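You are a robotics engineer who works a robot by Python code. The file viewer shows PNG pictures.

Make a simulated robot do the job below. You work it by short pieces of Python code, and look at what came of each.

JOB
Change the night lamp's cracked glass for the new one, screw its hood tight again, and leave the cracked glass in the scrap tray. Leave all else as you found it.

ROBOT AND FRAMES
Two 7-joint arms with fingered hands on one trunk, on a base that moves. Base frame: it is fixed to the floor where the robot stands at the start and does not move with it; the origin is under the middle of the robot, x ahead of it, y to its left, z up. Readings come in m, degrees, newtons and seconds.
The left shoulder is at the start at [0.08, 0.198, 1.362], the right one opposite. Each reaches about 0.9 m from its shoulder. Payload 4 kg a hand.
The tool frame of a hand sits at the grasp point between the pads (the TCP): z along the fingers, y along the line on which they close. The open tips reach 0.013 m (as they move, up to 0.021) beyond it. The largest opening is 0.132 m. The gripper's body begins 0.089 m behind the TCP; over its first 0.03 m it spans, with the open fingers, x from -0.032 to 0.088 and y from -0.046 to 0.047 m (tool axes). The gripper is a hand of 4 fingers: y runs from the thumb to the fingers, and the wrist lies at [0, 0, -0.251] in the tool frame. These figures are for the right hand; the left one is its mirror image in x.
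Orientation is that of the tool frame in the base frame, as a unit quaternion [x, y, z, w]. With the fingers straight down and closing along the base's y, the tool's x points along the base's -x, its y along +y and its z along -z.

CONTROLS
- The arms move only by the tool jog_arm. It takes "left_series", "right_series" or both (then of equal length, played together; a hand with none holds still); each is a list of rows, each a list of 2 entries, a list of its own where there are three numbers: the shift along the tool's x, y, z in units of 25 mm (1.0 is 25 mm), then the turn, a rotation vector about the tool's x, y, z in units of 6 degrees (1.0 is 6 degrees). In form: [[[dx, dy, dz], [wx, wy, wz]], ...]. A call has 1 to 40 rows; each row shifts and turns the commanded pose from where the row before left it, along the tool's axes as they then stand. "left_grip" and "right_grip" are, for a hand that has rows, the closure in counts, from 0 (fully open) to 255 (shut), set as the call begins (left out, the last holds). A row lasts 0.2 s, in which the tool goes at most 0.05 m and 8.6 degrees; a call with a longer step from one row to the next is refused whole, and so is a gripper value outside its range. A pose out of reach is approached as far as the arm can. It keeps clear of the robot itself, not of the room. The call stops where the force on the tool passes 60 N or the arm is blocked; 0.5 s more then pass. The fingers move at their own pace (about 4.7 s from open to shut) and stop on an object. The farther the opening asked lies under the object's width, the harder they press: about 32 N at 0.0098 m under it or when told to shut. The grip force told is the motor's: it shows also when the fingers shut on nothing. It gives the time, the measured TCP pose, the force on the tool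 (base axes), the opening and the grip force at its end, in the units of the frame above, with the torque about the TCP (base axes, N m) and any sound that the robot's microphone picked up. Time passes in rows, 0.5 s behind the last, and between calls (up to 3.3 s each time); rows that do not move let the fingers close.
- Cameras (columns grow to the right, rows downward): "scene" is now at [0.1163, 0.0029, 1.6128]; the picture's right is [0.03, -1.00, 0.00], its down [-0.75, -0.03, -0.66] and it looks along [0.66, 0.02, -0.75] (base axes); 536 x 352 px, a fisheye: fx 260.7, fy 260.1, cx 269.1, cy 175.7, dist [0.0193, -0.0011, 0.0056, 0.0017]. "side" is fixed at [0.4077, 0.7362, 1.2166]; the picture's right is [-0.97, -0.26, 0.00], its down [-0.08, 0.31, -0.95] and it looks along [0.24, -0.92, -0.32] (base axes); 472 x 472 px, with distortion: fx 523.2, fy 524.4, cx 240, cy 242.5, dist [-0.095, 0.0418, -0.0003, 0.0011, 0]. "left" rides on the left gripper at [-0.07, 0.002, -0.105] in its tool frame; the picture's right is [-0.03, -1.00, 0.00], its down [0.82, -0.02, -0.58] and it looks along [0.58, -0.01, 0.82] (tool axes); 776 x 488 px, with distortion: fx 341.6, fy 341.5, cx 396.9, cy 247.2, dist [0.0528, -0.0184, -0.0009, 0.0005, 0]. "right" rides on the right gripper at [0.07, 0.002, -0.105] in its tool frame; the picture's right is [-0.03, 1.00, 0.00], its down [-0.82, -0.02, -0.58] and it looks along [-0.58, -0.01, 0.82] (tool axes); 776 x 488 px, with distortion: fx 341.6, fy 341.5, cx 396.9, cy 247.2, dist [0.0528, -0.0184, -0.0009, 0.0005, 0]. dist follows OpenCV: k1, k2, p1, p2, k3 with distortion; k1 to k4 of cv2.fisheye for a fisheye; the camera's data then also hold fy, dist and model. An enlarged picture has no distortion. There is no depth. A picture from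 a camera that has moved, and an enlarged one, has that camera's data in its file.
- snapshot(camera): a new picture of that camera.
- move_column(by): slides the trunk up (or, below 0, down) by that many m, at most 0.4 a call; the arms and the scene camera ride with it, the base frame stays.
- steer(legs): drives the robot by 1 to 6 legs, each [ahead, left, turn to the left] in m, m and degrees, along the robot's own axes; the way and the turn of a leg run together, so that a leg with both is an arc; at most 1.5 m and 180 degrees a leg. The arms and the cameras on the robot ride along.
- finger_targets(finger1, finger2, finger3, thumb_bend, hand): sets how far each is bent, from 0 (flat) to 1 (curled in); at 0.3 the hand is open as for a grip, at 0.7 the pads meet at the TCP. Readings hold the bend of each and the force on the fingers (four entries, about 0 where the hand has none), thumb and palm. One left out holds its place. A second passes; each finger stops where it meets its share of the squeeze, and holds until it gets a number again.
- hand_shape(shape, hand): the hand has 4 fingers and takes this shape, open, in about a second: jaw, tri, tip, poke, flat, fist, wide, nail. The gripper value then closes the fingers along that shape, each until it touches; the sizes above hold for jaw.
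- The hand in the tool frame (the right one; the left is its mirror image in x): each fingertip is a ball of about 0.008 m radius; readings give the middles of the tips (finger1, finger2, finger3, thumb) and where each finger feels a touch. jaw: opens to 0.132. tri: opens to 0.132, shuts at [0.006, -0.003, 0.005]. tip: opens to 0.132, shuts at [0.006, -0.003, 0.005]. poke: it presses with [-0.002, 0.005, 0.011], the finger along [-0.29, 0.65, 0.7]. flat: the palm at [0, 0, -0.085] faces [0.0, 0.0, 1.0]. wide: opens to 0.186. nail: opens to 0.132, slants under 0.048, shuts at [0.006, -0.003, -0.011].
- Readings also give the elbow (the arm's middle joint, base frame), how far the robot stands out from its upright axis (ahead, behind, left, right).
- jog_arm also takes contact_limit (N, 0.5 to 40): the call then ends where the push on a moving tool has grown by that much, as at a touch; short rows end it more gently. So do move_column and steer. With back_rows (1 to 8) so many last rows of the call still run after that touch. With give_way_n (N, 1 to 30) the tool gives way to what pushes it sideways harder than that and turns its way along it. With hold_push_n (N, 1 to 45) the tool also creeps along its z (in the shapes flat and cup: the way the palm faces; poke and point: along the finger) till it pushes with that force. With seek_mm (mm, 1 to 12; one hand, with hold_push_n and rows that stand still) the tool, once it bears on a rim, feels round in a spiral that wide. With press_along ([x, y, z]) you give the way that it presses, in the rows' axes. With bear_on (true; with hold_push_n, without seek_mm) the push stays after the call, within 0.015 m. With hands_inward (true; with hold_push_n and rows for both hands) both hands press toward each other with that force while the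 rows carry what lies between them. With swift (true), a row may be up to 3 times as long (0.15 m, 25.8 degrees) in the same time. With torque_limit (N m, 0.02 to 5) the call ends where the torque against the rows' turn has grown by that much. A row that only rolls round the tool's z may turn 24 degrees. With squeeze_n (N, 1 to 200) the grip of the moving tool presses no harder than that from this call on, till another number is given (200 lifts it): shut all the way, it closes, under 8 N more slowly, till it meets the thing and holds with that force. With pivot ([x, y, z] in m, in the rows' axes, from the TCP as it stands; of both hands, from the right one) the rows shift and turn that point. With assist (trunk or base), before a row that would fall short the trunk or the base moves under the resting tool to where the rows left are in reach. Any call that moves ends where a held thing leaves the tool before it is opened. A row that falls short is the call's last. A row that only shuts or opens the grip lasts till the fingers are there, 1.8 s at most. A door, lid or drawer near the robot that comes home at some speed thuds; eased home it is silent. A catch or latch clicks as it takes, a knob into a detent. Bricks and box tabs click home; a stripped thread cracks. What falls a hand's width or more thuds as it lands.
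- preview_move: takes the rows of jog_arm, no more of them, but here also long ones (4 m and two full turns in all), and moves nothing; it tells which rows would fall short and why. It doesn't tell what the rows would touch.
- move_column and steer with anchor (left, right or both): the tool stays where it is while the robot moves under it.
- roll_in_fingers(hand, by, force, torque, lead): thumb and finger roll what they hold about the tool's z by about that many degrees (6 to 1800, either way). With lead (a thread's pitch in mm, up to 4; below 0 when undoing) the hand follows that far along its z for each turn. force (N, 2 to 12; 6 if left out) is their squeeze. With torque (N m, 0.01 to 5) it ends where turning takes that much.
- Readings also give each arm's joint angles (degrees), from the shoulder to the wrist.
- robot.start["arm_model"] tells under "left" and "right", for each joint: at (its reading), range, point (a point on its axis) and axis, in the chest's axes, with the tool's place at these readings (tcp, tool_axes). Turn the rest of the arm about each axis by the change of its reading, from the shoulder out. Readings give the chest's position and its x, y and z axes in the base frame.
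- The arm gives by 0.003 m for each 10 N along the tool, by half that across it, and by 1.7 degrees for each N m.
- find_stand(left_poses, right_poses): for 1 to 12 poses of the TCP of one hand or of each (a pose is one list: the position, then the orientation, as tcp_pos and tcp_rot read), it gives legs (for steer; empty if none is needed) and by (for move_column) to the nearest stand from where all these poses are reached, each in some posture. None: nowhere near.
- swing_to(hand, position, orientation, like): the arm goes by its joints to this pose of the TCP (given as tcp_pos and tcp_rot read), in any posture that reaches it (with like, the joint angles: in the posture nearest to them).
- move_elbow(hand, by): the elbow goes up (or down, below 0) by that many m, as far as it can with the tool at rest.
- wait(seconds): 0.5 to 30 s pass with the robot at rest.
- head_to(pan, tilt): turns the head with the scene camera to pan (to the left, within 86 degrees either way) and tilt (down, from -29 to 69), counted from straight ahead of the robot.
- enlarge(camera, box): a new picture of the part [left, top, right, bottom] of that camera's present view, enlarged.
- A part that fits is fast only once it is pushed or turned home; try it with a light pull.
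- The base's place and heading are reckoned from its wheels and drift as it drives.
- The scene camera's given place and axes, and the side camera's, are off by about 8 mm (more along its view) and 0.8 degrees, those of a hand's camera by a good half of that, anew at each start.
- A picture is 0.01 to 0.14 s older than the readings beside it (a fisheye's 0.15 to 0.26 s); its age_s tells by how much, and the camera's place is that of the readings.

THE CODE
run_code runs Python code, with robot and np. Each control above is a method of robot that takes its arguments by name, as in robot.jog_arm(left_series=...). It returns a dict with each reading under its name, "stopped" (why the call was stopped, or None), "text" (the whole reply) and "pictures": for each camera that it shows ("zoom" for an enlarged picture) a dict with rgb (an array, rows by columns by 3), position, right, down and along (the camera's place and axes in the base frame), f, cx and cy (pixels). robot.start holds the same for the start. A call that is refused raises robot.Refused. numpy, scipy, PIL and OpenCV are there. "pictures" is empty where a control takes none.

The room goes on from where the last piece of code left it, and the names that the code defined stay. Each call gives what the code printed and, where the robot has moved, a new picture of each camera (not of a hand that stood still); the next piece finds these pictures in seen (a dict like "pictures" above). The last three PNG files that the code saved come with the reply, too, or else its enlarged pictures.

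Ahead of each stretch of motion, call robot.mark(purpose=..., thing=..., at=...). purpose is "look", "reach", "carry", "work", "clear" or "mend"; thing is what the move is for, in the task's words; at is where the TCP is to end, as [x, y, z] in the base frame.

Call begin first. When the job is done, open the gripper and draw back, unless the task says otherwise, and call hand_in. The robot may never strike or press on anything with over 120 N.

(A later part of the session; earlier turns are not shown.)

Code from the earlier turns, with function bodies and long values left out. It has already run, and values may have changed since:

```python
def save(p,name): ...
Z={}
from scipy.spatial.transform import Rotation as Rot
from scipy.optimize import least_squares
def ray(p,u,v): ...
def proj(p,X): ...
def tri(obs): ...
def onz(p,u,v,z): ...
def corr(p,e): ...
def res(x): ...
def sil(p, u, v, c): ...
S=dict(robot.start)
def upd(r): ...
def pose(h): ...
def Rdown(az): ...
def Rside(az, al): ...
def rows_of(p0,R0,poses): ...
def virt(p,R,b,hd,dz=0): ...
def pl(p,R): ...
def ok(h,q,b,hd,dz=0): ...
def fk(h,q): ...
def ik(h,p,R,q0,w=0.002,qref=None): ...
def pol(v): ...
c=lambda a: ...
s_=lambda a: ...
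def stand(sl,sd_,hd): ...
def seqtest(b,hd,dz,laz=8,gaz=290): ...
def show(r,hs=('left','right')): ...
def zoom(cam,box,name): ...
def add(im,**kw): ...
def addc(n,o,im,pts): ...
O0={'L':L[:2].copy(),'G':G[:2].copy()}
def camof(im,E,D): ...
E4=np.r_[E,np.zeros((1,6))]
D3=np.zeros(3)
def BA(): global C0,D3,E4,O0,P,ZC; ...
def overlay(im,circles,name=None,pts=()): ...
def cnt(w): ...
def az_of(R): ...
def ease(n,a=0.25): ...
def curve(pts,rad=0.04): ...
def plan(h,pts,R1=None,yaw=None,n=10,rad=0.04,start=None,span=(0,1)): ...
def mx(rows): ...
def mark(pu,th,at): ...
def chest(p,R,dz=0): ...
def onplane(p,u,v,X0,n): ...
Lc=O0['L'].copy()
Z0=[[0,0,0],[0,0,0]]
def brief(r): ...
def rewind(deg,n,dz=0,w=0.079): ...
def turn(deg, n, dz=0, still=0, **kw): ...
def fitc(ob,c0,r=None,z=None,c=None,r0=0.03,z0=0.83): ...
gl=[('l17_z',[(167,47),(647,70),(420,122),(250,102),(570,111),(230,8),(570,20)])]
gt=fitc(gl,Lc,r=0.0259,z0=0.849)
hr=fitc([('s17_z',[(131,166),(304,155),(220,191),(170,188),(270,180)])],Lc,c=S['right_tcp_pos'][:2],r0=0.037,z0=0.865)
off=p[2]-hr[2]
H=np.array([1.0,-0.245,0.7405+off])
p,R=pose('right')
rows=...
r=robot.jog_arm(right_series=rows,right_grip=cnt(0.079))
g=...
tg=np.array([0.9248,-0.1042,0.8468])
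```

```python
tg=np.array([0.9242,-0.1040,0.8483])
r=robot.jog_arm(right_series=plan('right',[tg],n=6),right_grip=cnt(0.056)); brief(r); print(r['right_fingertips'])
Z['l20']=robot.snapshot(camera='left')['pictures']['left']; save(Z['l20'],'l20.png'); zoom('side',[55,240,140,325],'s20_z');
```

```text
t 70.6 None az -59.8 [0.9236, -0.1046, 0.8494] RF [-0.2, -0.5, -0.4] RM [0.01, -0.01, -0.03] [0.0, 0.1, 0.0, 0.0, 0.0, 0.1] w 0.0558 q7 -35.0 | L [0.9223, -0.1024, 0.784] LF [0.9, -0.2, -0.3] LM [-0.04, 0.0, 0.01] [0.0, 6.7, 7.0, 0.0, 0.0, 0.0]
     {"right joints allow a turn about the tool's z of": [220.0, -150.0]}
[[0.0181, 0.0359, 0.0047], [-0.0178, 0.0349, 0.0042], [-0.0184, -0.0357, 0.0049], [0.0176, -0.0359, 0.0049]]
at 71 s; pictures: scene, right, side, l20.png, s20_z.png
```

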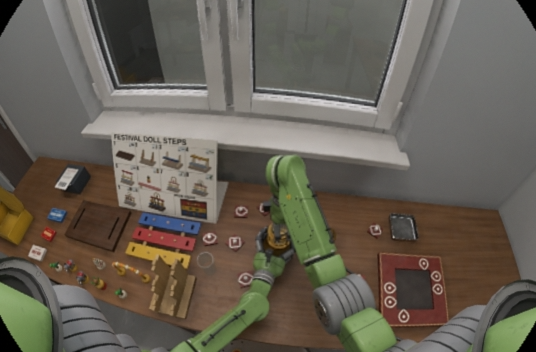

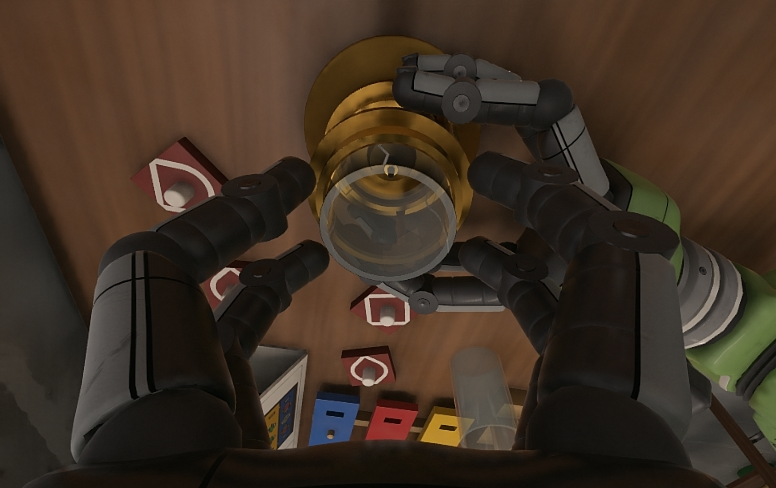

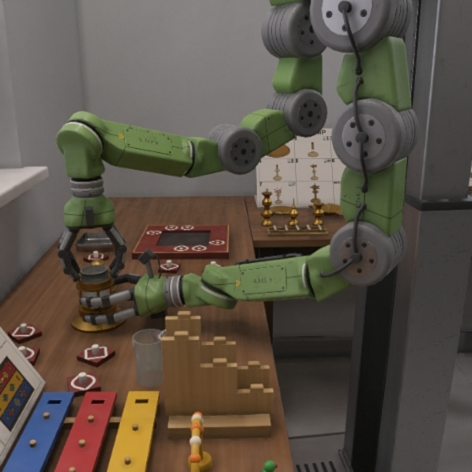

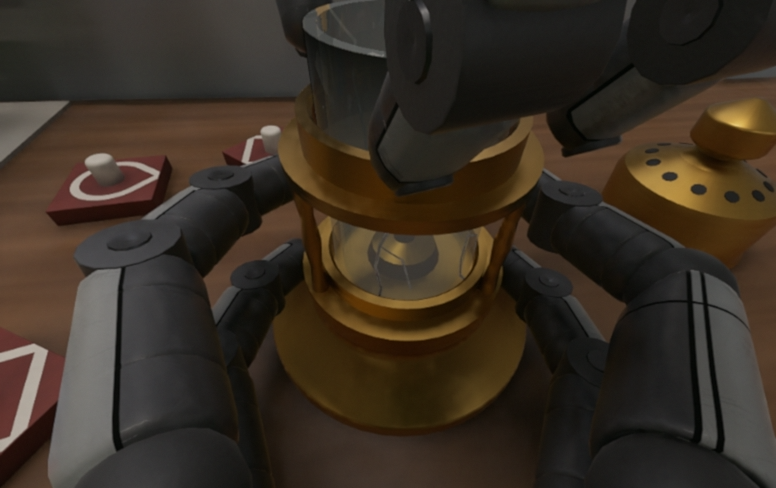

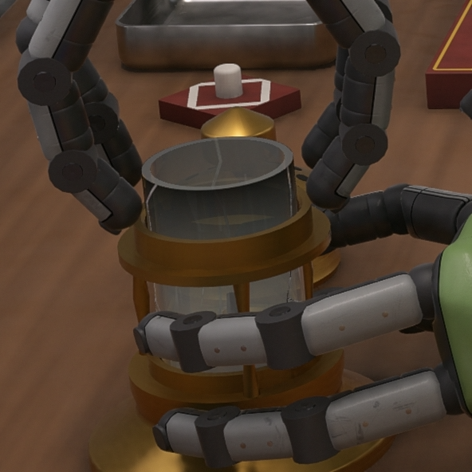

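```python
Z['r20']=seen['right']
r=robot.jog_arm(right_series=[[[0,-0.0013/0.025,0.0005/0.025],[0,0,0]],Z0],right_grip=255,squeeze_n=5); brief(r); print(r['right_fingertips'],r.get('right_touch'),r['right_finger_force'])
Z['l21']=robot.snapshot(camera='left')['pictures']['left']; save(Z['l21'],'l21.png'); zoom('side',[55,240,140,325],'s21_z'); zoom('scene',[370,195,435,260],'c21_tray');
```

```text
t 71.5 None az -59.8 [0.9251, -0.105, 0.8492] RF [-0.1, 0.0, 0.0] RM [0.02, -0.03, 0.0] [0.6, 0.9, 0.4, 0.0, 1.1, 0.1] w 0.0378 q7 -34.9 | L [0.9223, -0.1024, 0.784] LF [0.3, 0.0, 0.2] LM [-0.02, 0.0, 0.05] [0.1, 6.8, 6.8, 0.0, 0.1, 0.1]
     {"right joints allow a turn about the tool's z of": [220.0, -150.0]}
[[0.0184, 0.0269, 0.0044], [-0.0181, 0.0272, 0.0055], [-0.0169, -0.0276, 0.0055], [0.0178, -0.0282, 0.0047]] [[0.0133, 0.0217, 0.0053], [-0.0139, 0.0213, 0.0046], [-0.0135, -0.0212, 0.0048], [0.0146, -0.0214, 0.005]] 0.0
at 71 s; pictures: scene, right, side, l21.png, s21_z.png, c21_tray.png
```

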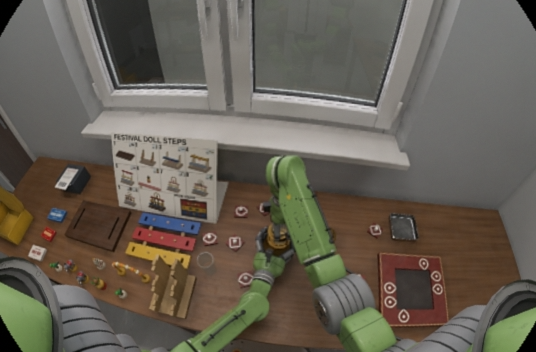

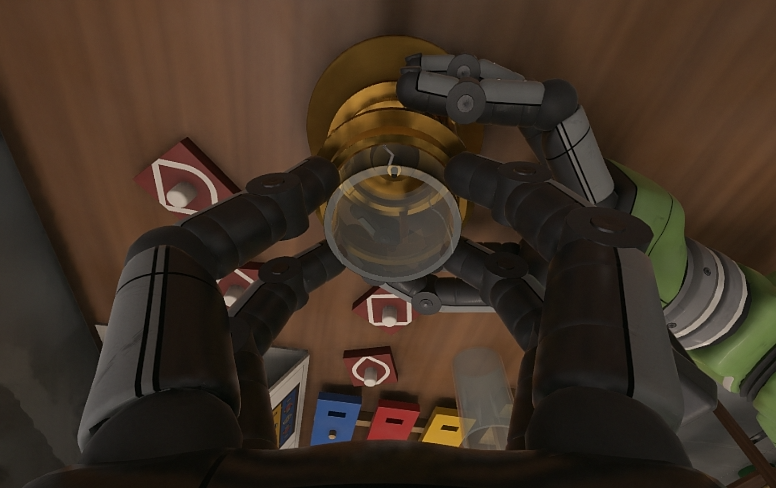

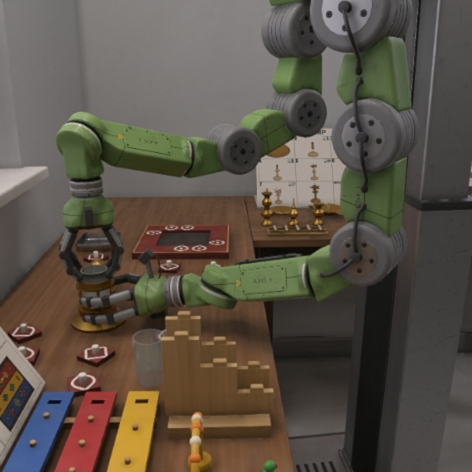

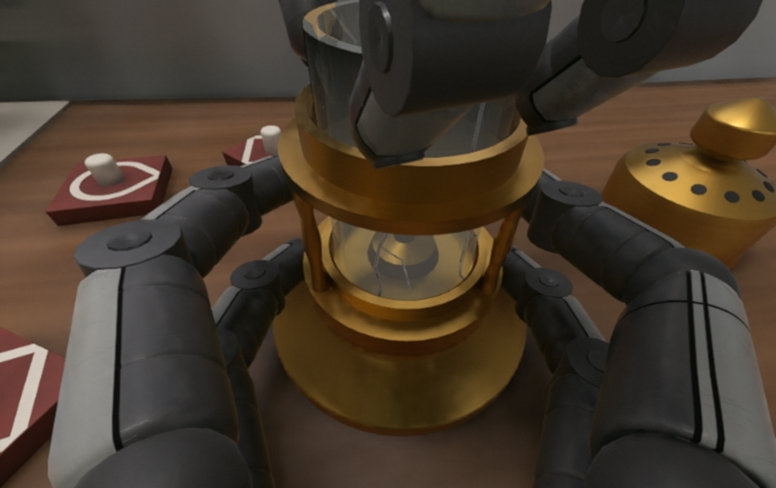

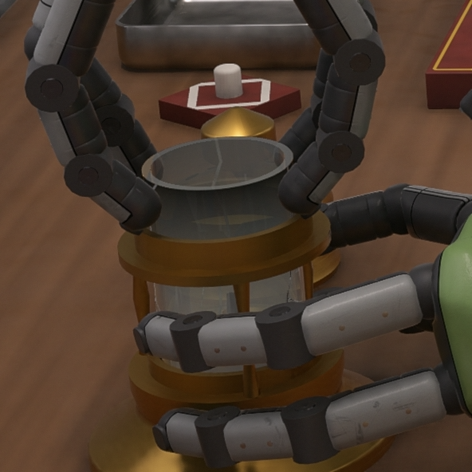

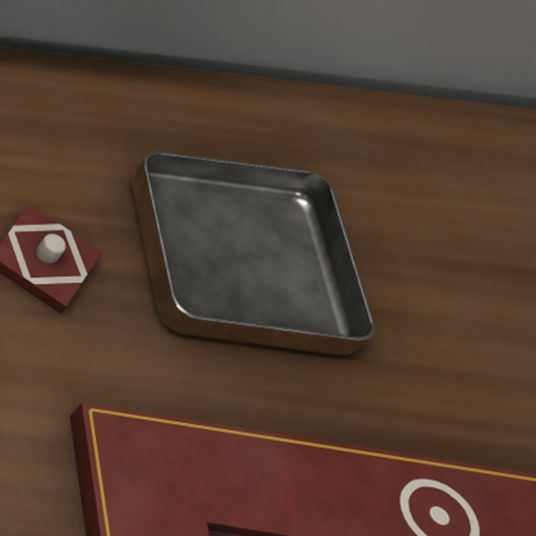

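```python
r=robot.wait(seconds=0.5); brief(r); S21=dict(S); Z['r21']=robot.snapshot(camera='right')['pictures']['right']; zoom('right',[280,60,510,300],'r21_z')
c_=camof('c21_tray',E4,D3); tc=np.array([onz(c_,a,b,0.765) for a,b in [(148,155),(325,176),(371,336),(183,312)]]); print(tc,tc.mean(0))
assert sorted(r['right_finger forces'])[2]>2.0
Tc=np.array([1.146,-0.521,0.817]); Gin=pose('right')[0].copy()
mark('carry','cracked glass to the scrap tray',Tc)
r=robot.jog_arm(right_series=[[[0,0,-d/0.025],[0,0,0]] for d in [0.002,0.004]+[0.005]*12],contact_limit=3.5); brief(r)
Z['l22']=robot.snapshot(camera='left')['pictures']['left']; save(Z['l22'],'l22.png'); zoom('side',[35,205,150,320],'s22_z');
```

```text
t 72.0 None az -59.8 [0.925, -0.105, 0.8491] RF [0.1, -0.4, 0.5] RM [-0.04, -0.01, 0.03] [3.4, 3.8, 3.2, 0.0, 3.9, 0.0] w 0.0357 q7 -34.9 | L [0.9223, -0.1024, 0.784] LF [-1.0, -0.2, 0.2] LM [-0.02, 0.0, 0.01] [0.1, 6.6, 6.7, 0.0, 0.0, 0.0]
     {'left_mean force': [-0.38, 0.01, -0.02], 'right_mean force': [-0.1, 0.05, 0.44]}
[[ 1.184  -0.4584  0.765 ]
 [ 1.2133 -0.5576  0.765 ]
 [ 1.1136 -0.5845  0.765 ]
 [ 1.0851 -0.4871  0.765 ]] [ 1.149  -0.5219  0.765 ]
t 75.2 None az -59.7 [0.9256, -0.1037, 0.915] RF [-0.2, -0.1, -0.6] RM [-0.01, 0.03, 0.01] [3.7, 4.0, 3.5, 0.0, 3.9, 0.0] w 0.0354 q7 -43.9 | L [0.9223, -0.1024, 0.784] LF [-0.7, -0.8, -0.5] LM [-0.04, 0.01, 0.02] [0.0, 6.7, 6.8, 0.0, 0.1, 0.0]
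     {"right joints allow a turn about the tool's z of": [230.0, -140.0]}
at 75 s; pictures: scene, right, side, r21_z.png, l22.png, s22_z.png
```

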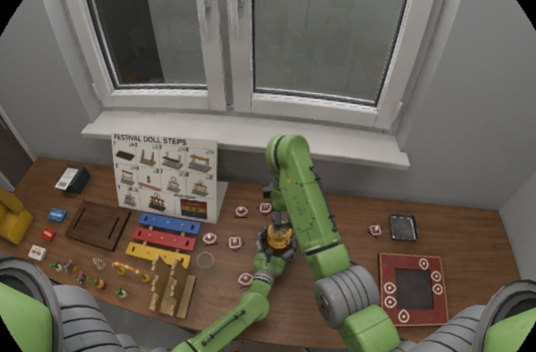

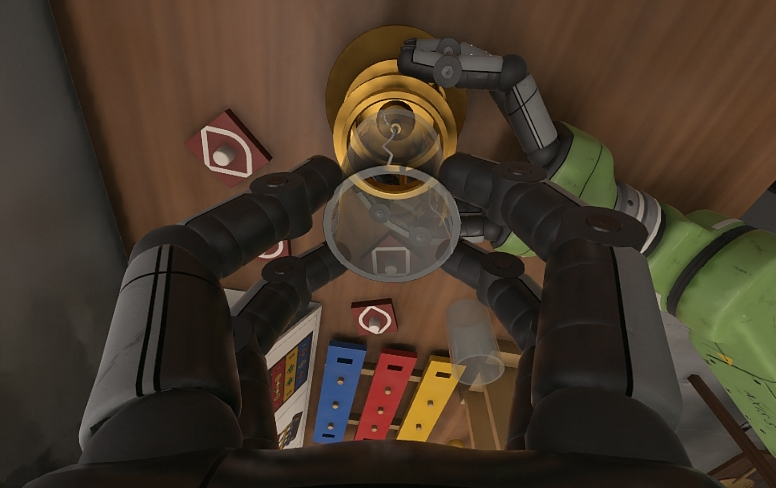

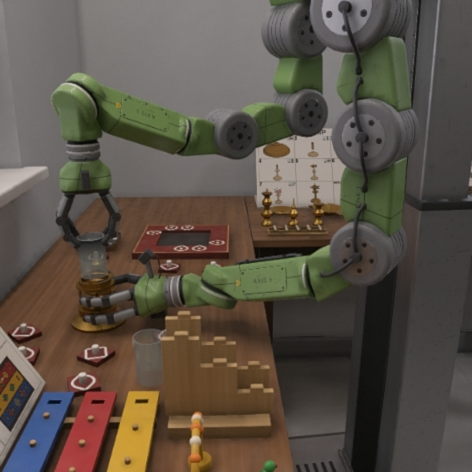

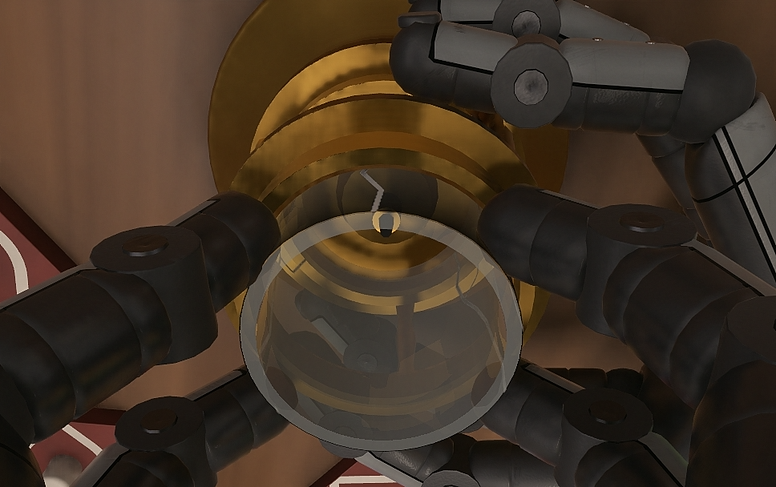

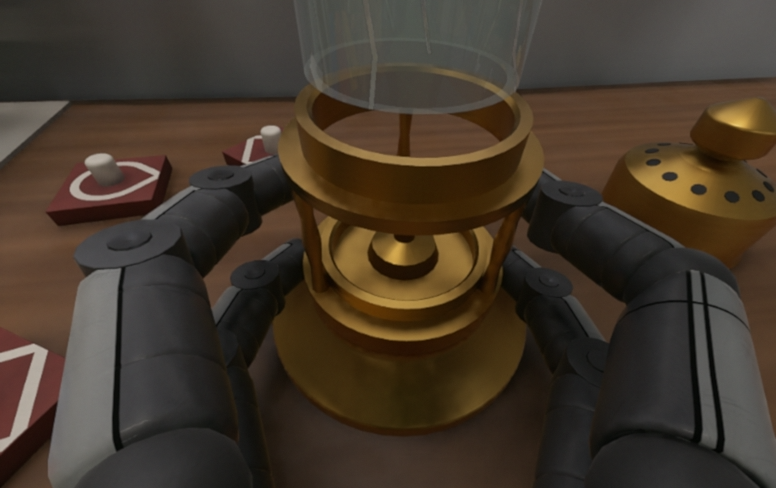

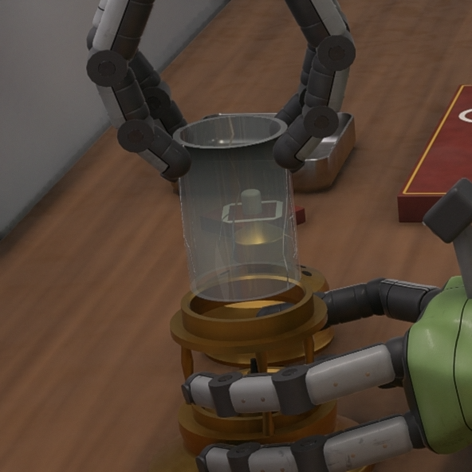

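```python
Z['r22']=seen['right']; S22=dict(S); zoom('right',[280,20,510,290],'r22_z'); zoom('left',[260,0,560,240],'l22_z'); zoom('right',[420,280,540,400],'r22_g')
p,R=pose('right')
rows=plan('right',[p+[0.005,-0.009,0.012],np.r_[Tc[:2],0.915],Tc+[0,0,0.008]],Rdown(290),n=18,rad=[0.015,0.08]); print(mx(rows))
pv=robot.preview_move(right_series=rows+[[[0,0,0.5],[0,0,0]]])['text']; print(pv); assert 'every row' in pv
r=robot.jog_arm(right_series=rows); brief(r)
zoom('side',[60,180,140,260],'s23_z'); zoom('right',[230,0,560,290],'r23_z');
```

```text
(0.0363, 0.7)
every row is in reach
right fingertips at the last pose, as now bent (base frame): [[1.126, -0.548, 0.806], [1.113, -0.514, 0.806], [1.162, -0.497, 0.806], [1.174, -0.53, 0.806]]
t 79.7 None az -70.4 [1.1447, -0.5225, 0.8234] RF [1.1, -0.8, -1.4] RM [-0.02, 0.0, -0.01] [4.0, 4.2, 3.4, 0.0, 4.4, 0.1] w 0.036 q7 -65.5 | L [0.9224, -0.1037, 0.7851] LF [-1.9, 1.2, -0.5] LM [-0.01, 0.01, 0.01] [0.0, 7.5, 6.2, 0.0, 0.0, 0.0]
     {"right joints allow a turn about the tool's z of": [240.0, -110.0]}
at 80 s; pictures: scene, right, side, r22_g.png, s23_z.png, r23_z.png
```

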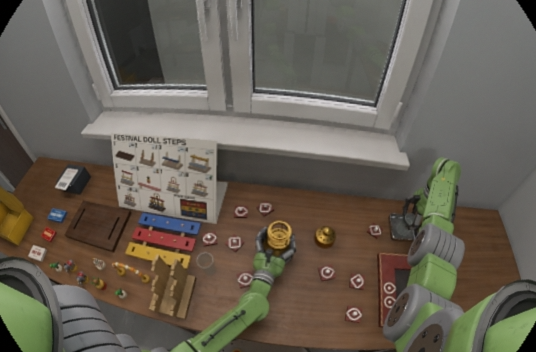

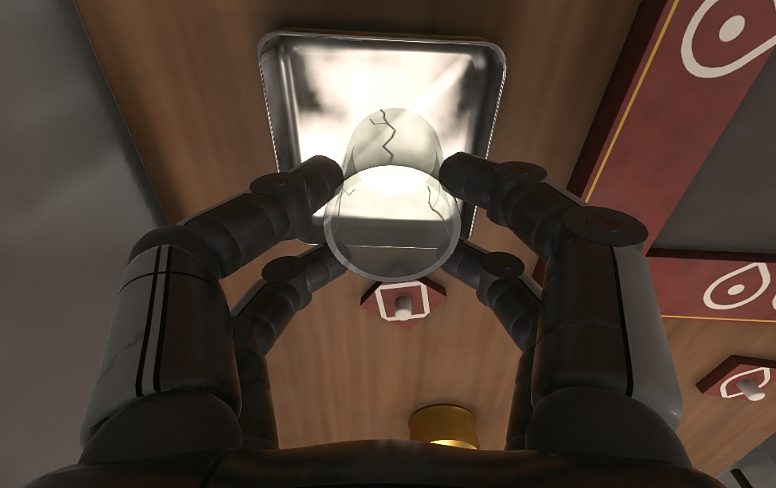

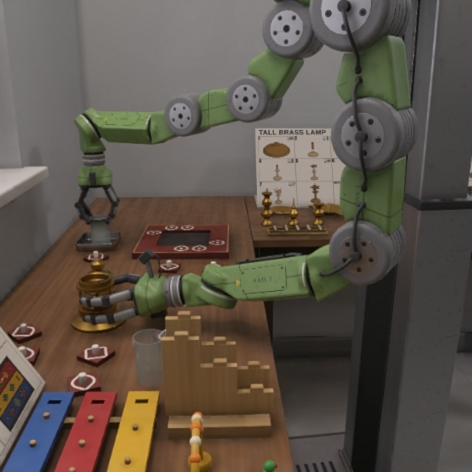

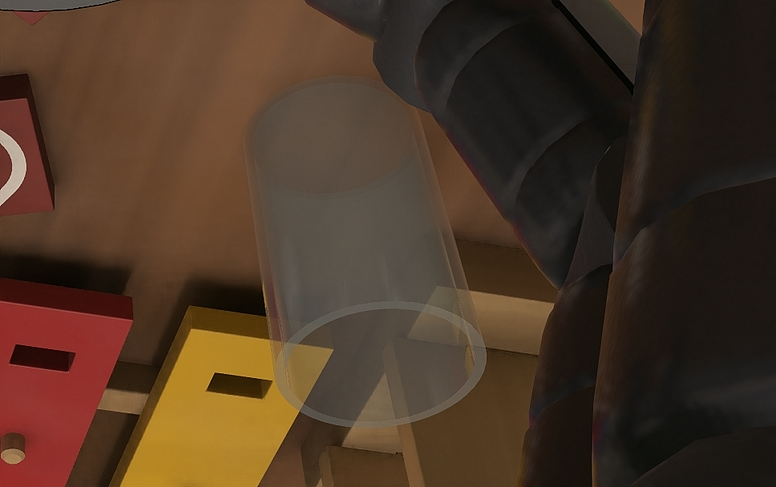

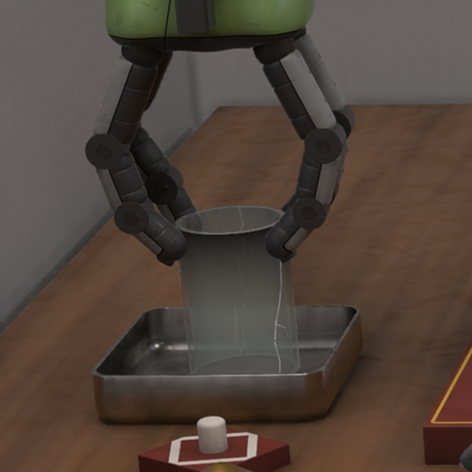

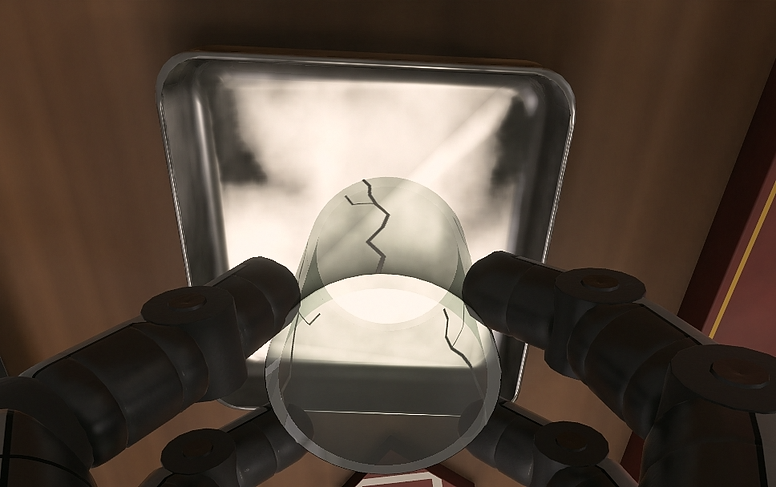

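```python
r=robot.jog_arm(right_series=[[[0,0,0.0015/0.025],[0,0,0]]]*8,contact_limit=2); brief(r)
print('new glass',fitc([('r22_g',[(273,365),(487,355),(390,301),(365,427),(310,322),(450,402)])],O0['G'],r=0.0259,z=0.8155))
print('plate',tri([(camof('l1',E4,D3),187,134),(camof('s2_lhand',E4,D3),192,362)]),tri([(camof('r22_g',E4,D3),432,303),(camof('l1',E4,D3),305,98)]))
Gc=np.array([0.7405,0.0605]); p,R=pose('right')
rows=[Z0]+plan('right',[np.r_[p[:2],0.93],[0.87,-0.125,0.955],np.r_[Gc,0.945],np.r_[Gc,0.848]],Rdown(300),n=26,rad=[0.07,0.15,0.06]); print(mx(rows))
print(robot.preview_move(right_series=rows+[[[0,0,1.4],[0,0,0]]])['text'])
zoom('side',[60,180,140,260],'s24_z');
```

```text
t 81.5 stopped in row 6 (right hand): the force on the tool changed by as much as was asked; the commanded pose now lies on the row's line, as far along as the tool got az -70.4 [1.1433, -0.5218, 0.8174] RF [0.3, 0.2, 0.3] RM [-0.03, 0.02, 0.02] [4.3, 4.3, 3.7, 0.0, 4.6, 0.1] w 0.036 q7 -64.9 | L [0.9223, -0.1037, 0.7851] LF [-0.6, 1.6, -0.8] LM [-0.01, 0.01, 0.0] [0.0, 7.5, 6.3, 0.1, 0.1, 0.0]
     {"right joints allow a turn about the tool's z of": [240.0, -110.0], 'stopped in row 6 (right hand)': "the force on the tool changed by as much as was asked; the commanded pose now lies on the row's line, as far along as the tool got"}
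new glass (array([0.7376, 0.0629]), 0.0259, 0.8155, 1.63)
plate (array([0.6904, 0.1099, 0.8813]), [0.001, 0.001]) (array([0.6992, 0.0773, 0.7731]), [0.0003, 0.0003])
(0.0409, 0.49)
every row is in reach
right fingertips at the last pose, as now bent (base frame): [[0.726, 0.031, 0.809], [0.707, 0.061, 0.809], [0.752, 0.087, 0.809], [0.77, 0.055, 0.809]]
at 81 s; pictures: scene, right, side, s24_z.png
```

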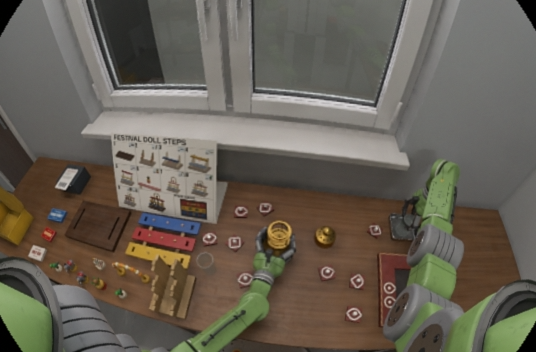

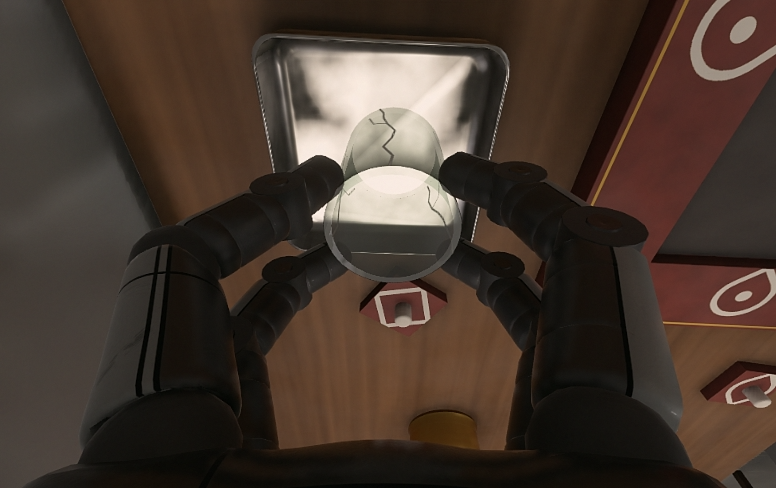

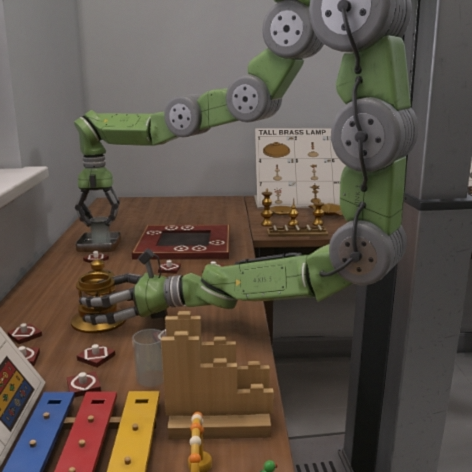

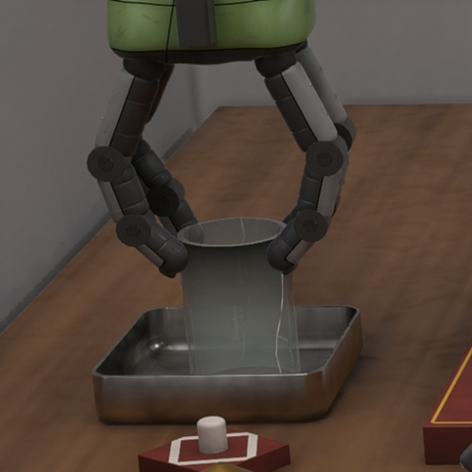

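```python
mark('reach','new glass',np.r_[Gc,0.815])
r=robot.jog_arm(right_series=rows,right_grip=cnt(0.062)); brief(r)
Z['r25']=r['pictures']['right'] if 'right' in r['pictures'] else robot.snapshot(camera='right')['pictures']['right']
zoom('right',[280,60,510,300],'r25_z'); zoom('scene',[370,195,435,260],'c25_tray');
```

```text
t 89.0 None az -59.7 [0.7386, 0.0579, 0.8486] RF [0.6, 0.5, -0.5] RM [0.01, -0.02, 0.03] [0.1, 0.0, 0.0, 0.1, 0.1, 0.0] w 0.0618 q7 -2.7 | L [0.9241, -0.1039, 0.7844] LF [0.6, -0.8, -0.6] LM [-0.04, -0.02, 0.0] [0.0, 6.4, 7.2, 0.0, 0.1, 0.0]
     {"right joints allow a turn about the tool's z of": [180.0, -180.0]}
at 89 s; pictures: scene, right, side, r25_z.png, c25_tray.png
```

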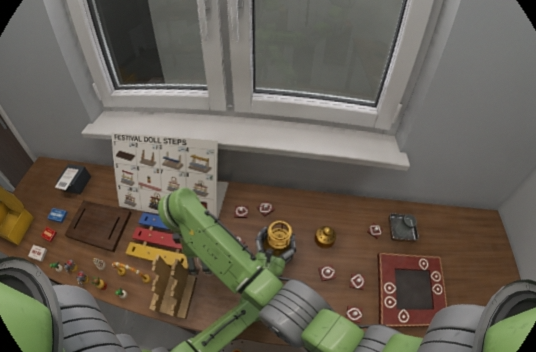

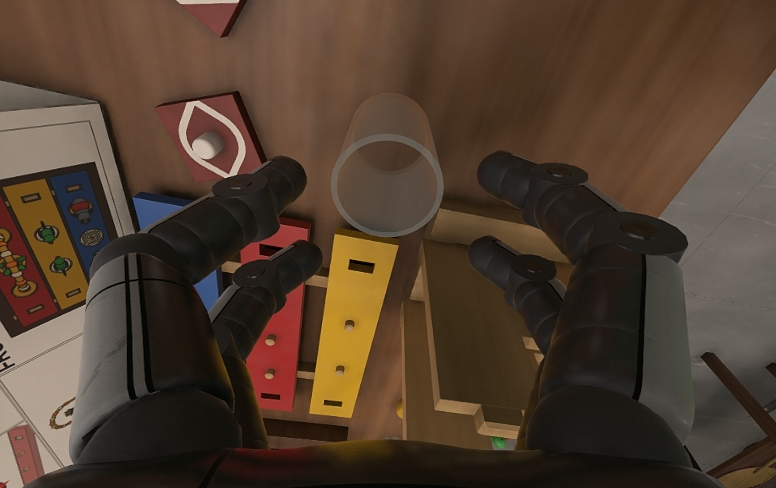

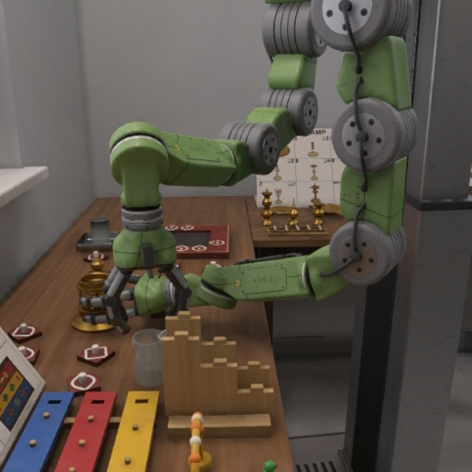

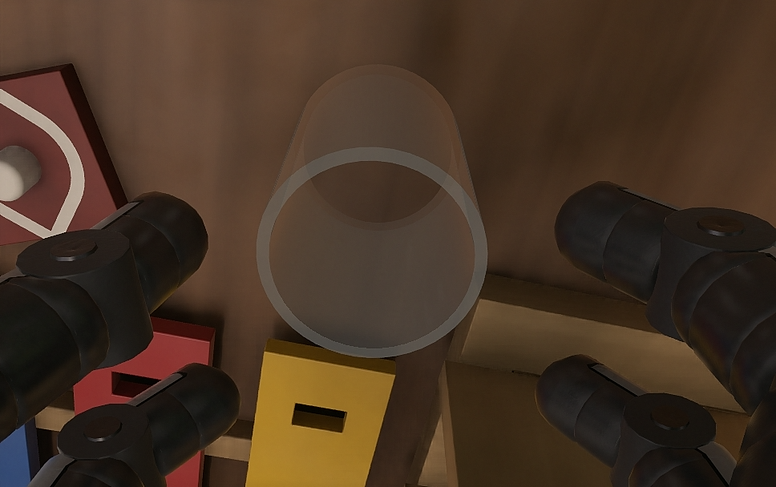

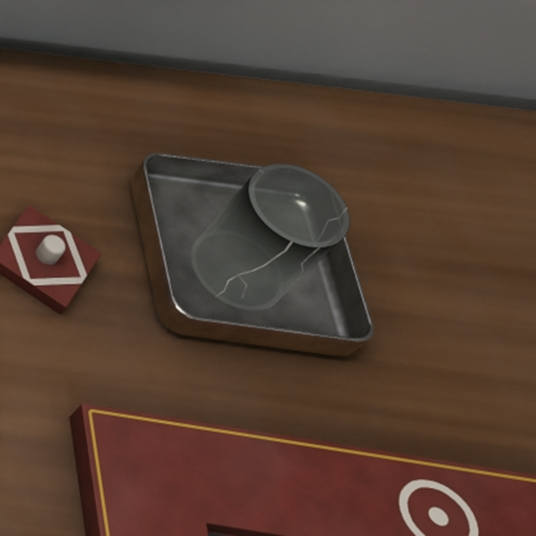

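```python
def intool(g,St):
    return Rot.from_quat(St['right_tcp_rot']).inv().apply(np.r_[g[0],g[2]]-St['right_tcp_pos'])
g0=fitc([('r21_z',[(240,340),(524,340),(385,211),(382,451),(290,243),(480,244),(285,422),(478,423)])],Lc,r=0.0259,z0=0.85); ref=intool(g0,S21); print(g0,ref)
g1=fitc([('r25_z',[(256,255),(488,255),(372,147),(370,358),(295,175),(450,175),(290,330),(452,330)])],Gc,r=0.0259,z0=0.816); now=intool(g1,S); print(g1,now,now-ref)
p,R=pose('right'); tg=p+R.apply(now-ref); print(tg)
assert np.linalg.norm(tg[:2]-Gc)<0.006 and abs(tg[2]-0.8155)<0.003
tg[2]=min(tg[2],0.8158)
r=robot.jog_arm(right_series=plan('right',[np.r_[tg[:2],0.835],tg],n=6,rad=0.01),right_grip=cnt(0.054)); brief(r)
assert r['stopped'] is None and max(r['right_finger forces'])<0.6
r=robot.jog_arm(right_series=[Z0]*4,right_grip=255,squeeze_n=5); brief(r); print(r.get('right_touch'))
zoom('right',[280,60,510,300],'r26_z'); zoom('side',[95,270,215,390],'s26_z');
```

```text
(array([ 0.9222, -0.105 ]), 0.0259, 0.8509, 1.52) [-0.0014  0.0024 -0.0018]
(array([0.7387, 0.0612]), 0.0259, 0.8169, 1.2) [-0.0028 -0.0018  0.0317] [-0.0014 -0.0042  0.0335]
[0.7415 0.0612 0.8151]
t 90.6 None az -59.8 [0.7427, 0.0618, 0.8163] RF [0.7, -0.3, -0.3] RM [0.0, 0.02, -0.06] [0.0, 0.1, 0.0, 0.0, 0.0, 0.1] w 0.0545 q7 1.1 | L [0.9241, -0.1039, 0.7844] LF [0.3, -1.1, 0.0] LM [-0.05, 0.01, 0.01] [0.1, 6.4, 7.3, 0.0, 0.0, 0.0]
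     {"right joints allow a turn about the tool's z of": [170.0, -180.0]}
t 92.5 None az -59.8 [0.7424, 0.0623, 0.8162] RF [-0.2, -0.4, -0.2] RM [0.0, -0.03, 0.02] [3.4, 3.9, 3.4, 0.1, 3.4, 0.1] w 0.039 q7 1.2 | L [0.9241, -0.1038, 0.7844] LF [-0.4, -1.1, -0.2] LM [-0.03, 0.02, -0.02] [0.0, 6.4, 7.3, 0.0, 0.0, 0.1]
     {'left_mean force': [-0.11, -1.15, -0.18], 'right_mean force': [-0.31, 0.05, 0.24], "right joints allow a turn about the tool's z of": [170.0, -180.0]}
[[0.0144, 0.022, 0.0055], [-0.014, 0.021, 0.0048], [-0.0143, -0.0219, 0.0046], [0.015, -0.0217, 0.0052]]
at 93 s; pictures: scene, right, side, r26_z.png, s26_z.png
```

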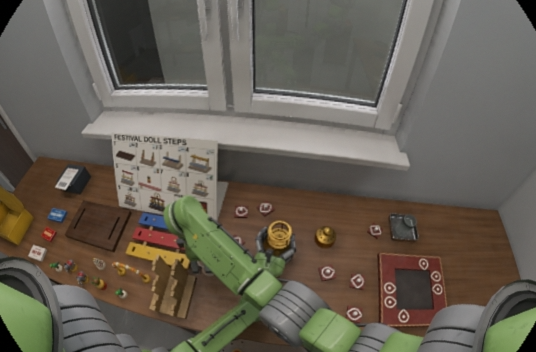

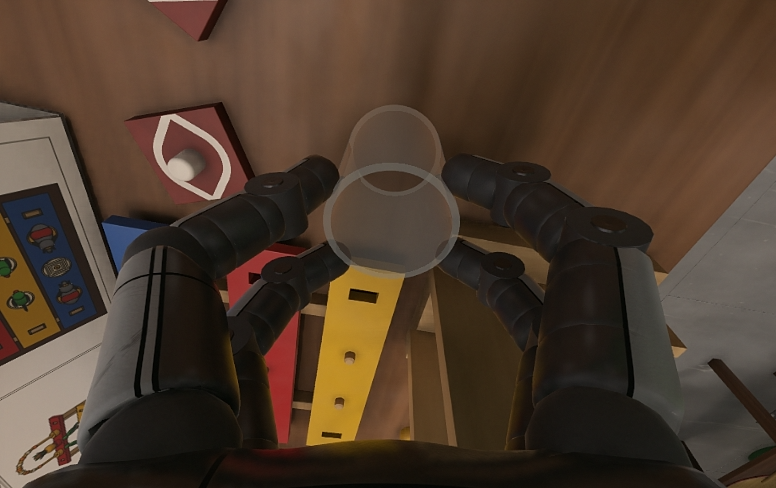

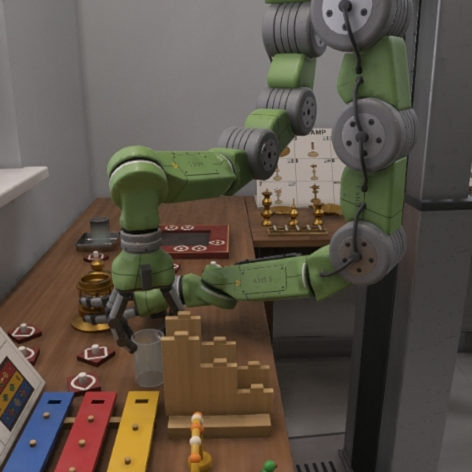

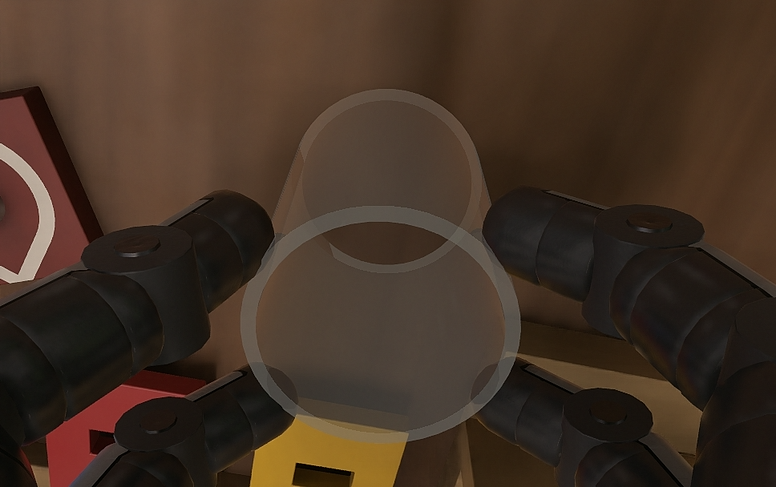

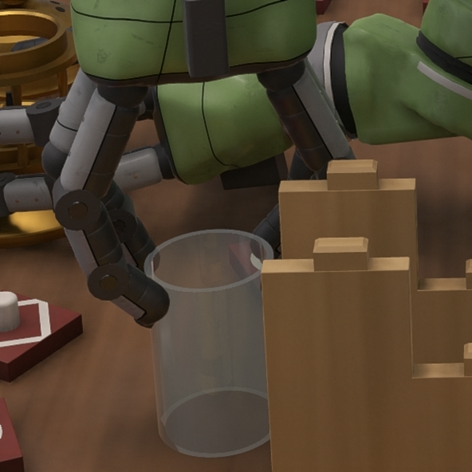

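```python
S26=dict(S); p,R=pose('right')
mark('carry','new glass into the night lamp',[0.925,-0.1045,0.850])
tg=np.array([0.9257,-0.1040,0.9165])
rows=plan('right',[np.r_[p[:2],0.935],[0.89,-0.035,0.94],np.r_[tg[:2],0.938],tg],Rdown(300.3),n=17,rad=[0.06,0.06,0.015]); print(mx(rows))
pv=robot.preview_move(right_series=rows)['text']; print(pv); assert 'every row' in pv
r=robot.jog_arm(right_series=rows); brief(r)
Z['l27']=robot.snapshot(camera='left')['pictures']['left']
zoom('right',[280,20,510,290],'r27_z'); zoom('left',[260,0,560,240],'l27_z'); zoom('side',[35,205,150,320],'s27_z');
```

```text
(0.0262, 0.01)
every row is in reach
right fingertips at the last pose, as now bent (base frame): [[0.912, -0.133, 0.911], [0.894, -0.101, 0.911], [0.938, -0.076, 0.911], [0.958, -0.107, 0.911]]
t 96.2 None az -59.7 [0.9269, -0.1062, 0.9171] RF [0.1, -0.9, -1.2] RM [0.01, -0.03, -0.06] [3.3, 3.9, 3.3, 0.0, 3.3, 0.0] w 0.0388 q7 -42.2 | L [0.9242, -0.104, 0.7843] LF [-0.4, 0.3, 0.7] LM [0.01, -0.01, 0.0] [0.1, 6.8, 6.7, 0.0, 0.0, 0.0]
     {"right joints allow a turn about the tool's z of": [230.0, -140.0]}
at 96 s; pictures: scene, right, side, r27_z.png, l27_z.png, s27_z.png
```

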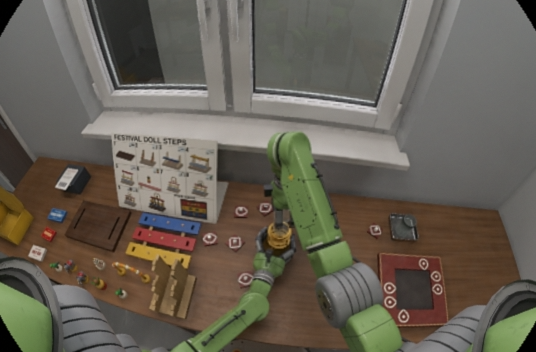

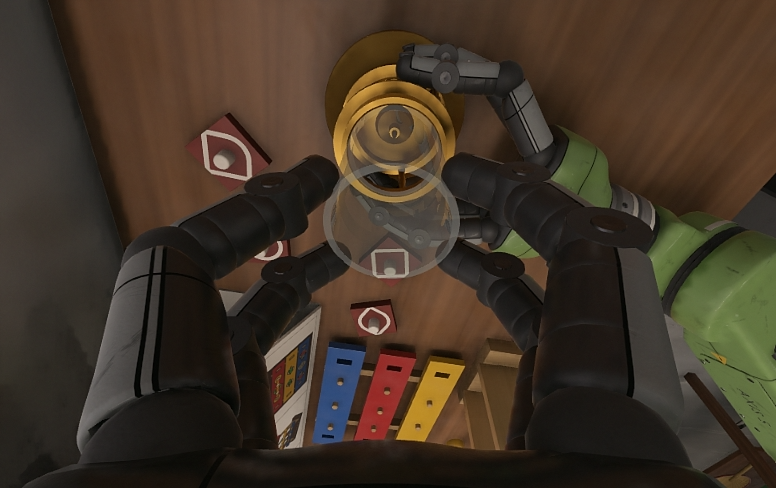

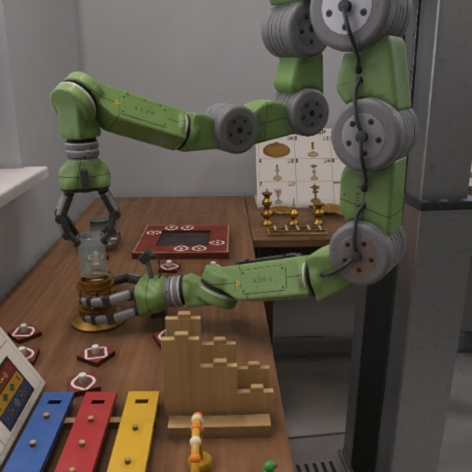

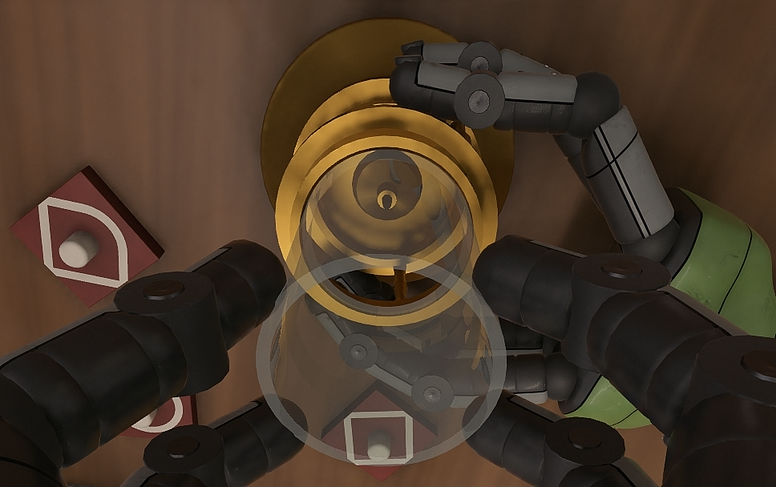

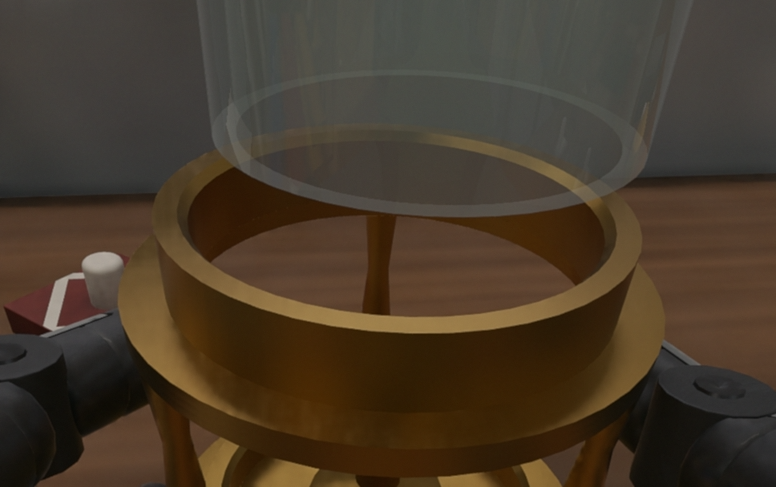

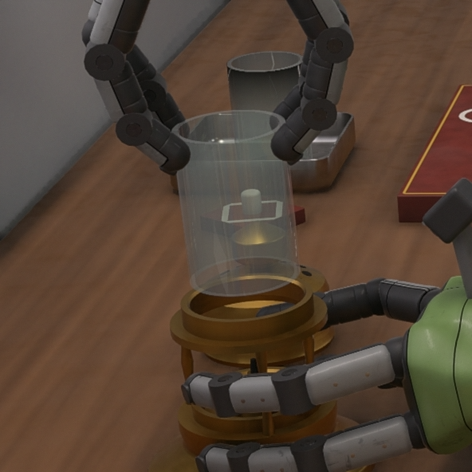

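```python
S27=dict(S)
a_=[('l27_z',[(211,135),(648,158),(430,218),(430,70),(280,191),(570,206),(290,83),(570,95)])]
b_=[('l27_z',[(153,215),(642,240),(400,334),(220,292),(560,314),(180,170),(400,124)])]
ga=fitc(a_,Lc,r=0.0259,z0=0.841); nb=fitc(b_,Lc,r=0.0311,z0=0.831); print(ga,nb,nb[0]-ga[0])
ga2=fitc([('s27_z',[(188,278),(297,270),(243,296)])],Lc,r=0.0259,z=ga[2]); nb2=fitc([('s27_z',[(181,302),(315,293),(250,325)])],Lc,r=0.0311,z=nb[2]); print(ga2,nb2,nb2[0]-ga2[0])
print('neck in',fitc([('l27_z',[(188,220),(606,245),(400,141),(250,164),(540,175)])],Lc,c=nb[0],z0=0.83))
save(Z['l22_z'],'l22_z.png'); save(Z['r22_z'],'r22_z.png')
```

```text
(array([ 0.9292, -0.1092]), 0.0259, 0.8416, 2.37) (array([ 0.9282, -0.1062]), 0.0311, 0.8325, 0.31) [-0.001  0.003]
(array([ 0.928 , -0.1052]), 0.0259, 0.8416, 0.21) (array([ 0.9223, -0.0986]), 0.0311, 0.8325, 0.76) [-0.0057  0.0066]
neck in (array([ 0.9282, -0.1062]), 0.0271, 0.8309, 1.21)
at 96 s; pictures: l22_z.png, r22_z.png
```

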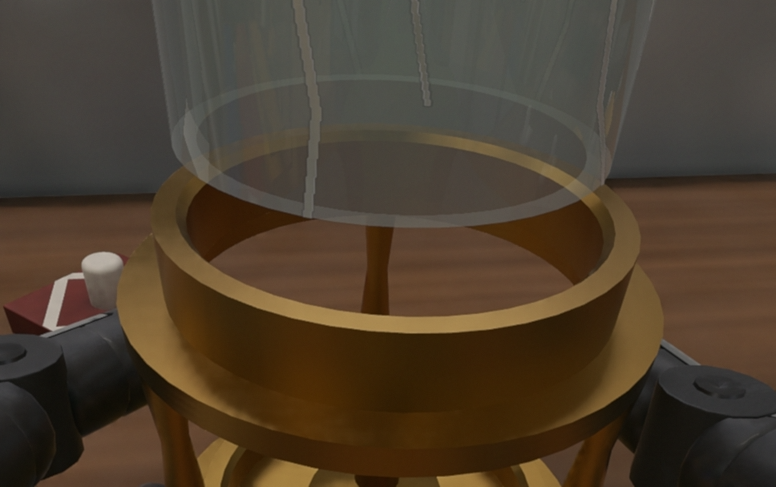

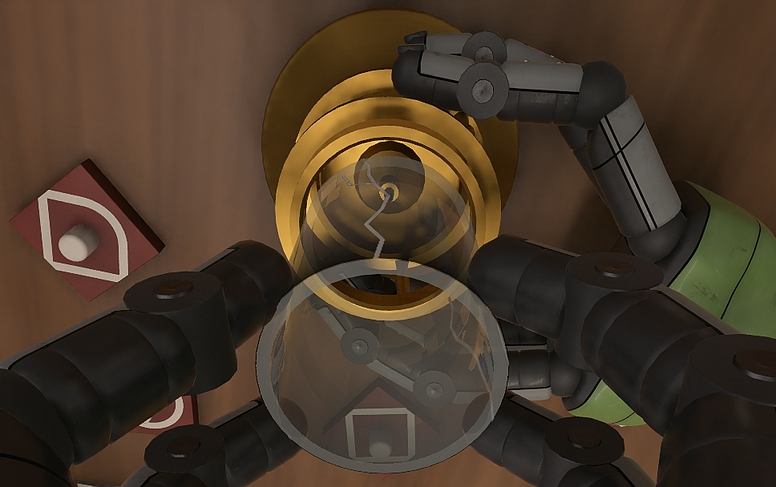

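```python
def rel(d,n,**kw):
    p,R=pose('right'); v=R.inv().apply(d)/n/0.025
    return robot.jog_arm(right_series=[[[float(x) for x in v],[0,0,0]]]*n,**kw)
r=rel([-0.0015,0.003,-0.006],3,contact_limit=2.5); brief(r)
zoom('right',[320,70,470,220],'r28_z'); zoom('left',[260,0,560,240],'l28_z'); zoom('side',[58,235,136,313],'s28_z');
```

```text
t 97.2 None az -59.7 [0.9245, -0.1021, 0.9095] RF [0.3, -0.6, -1.3] RM [0.0, 0.01, 0.02] [3.4, 3.9, 3.3, 0.0, 3.4, 0.0] w 0.0388 q7 -40.7 | L [0.9242, -0.104, 0.7843] LF [-0.9, 0.6, 0.4] LM [-0.01, 0.04, 0.0] [0.0, 6.9, 6.6, 0.0, 0.1, 0.1]
     {"right joints allow a turn about the tool's z of": [230.0, -140.0]}
at 97 s; pictures: scene, right, side, r28_z.png, l28_z.png, s28_z.png
```

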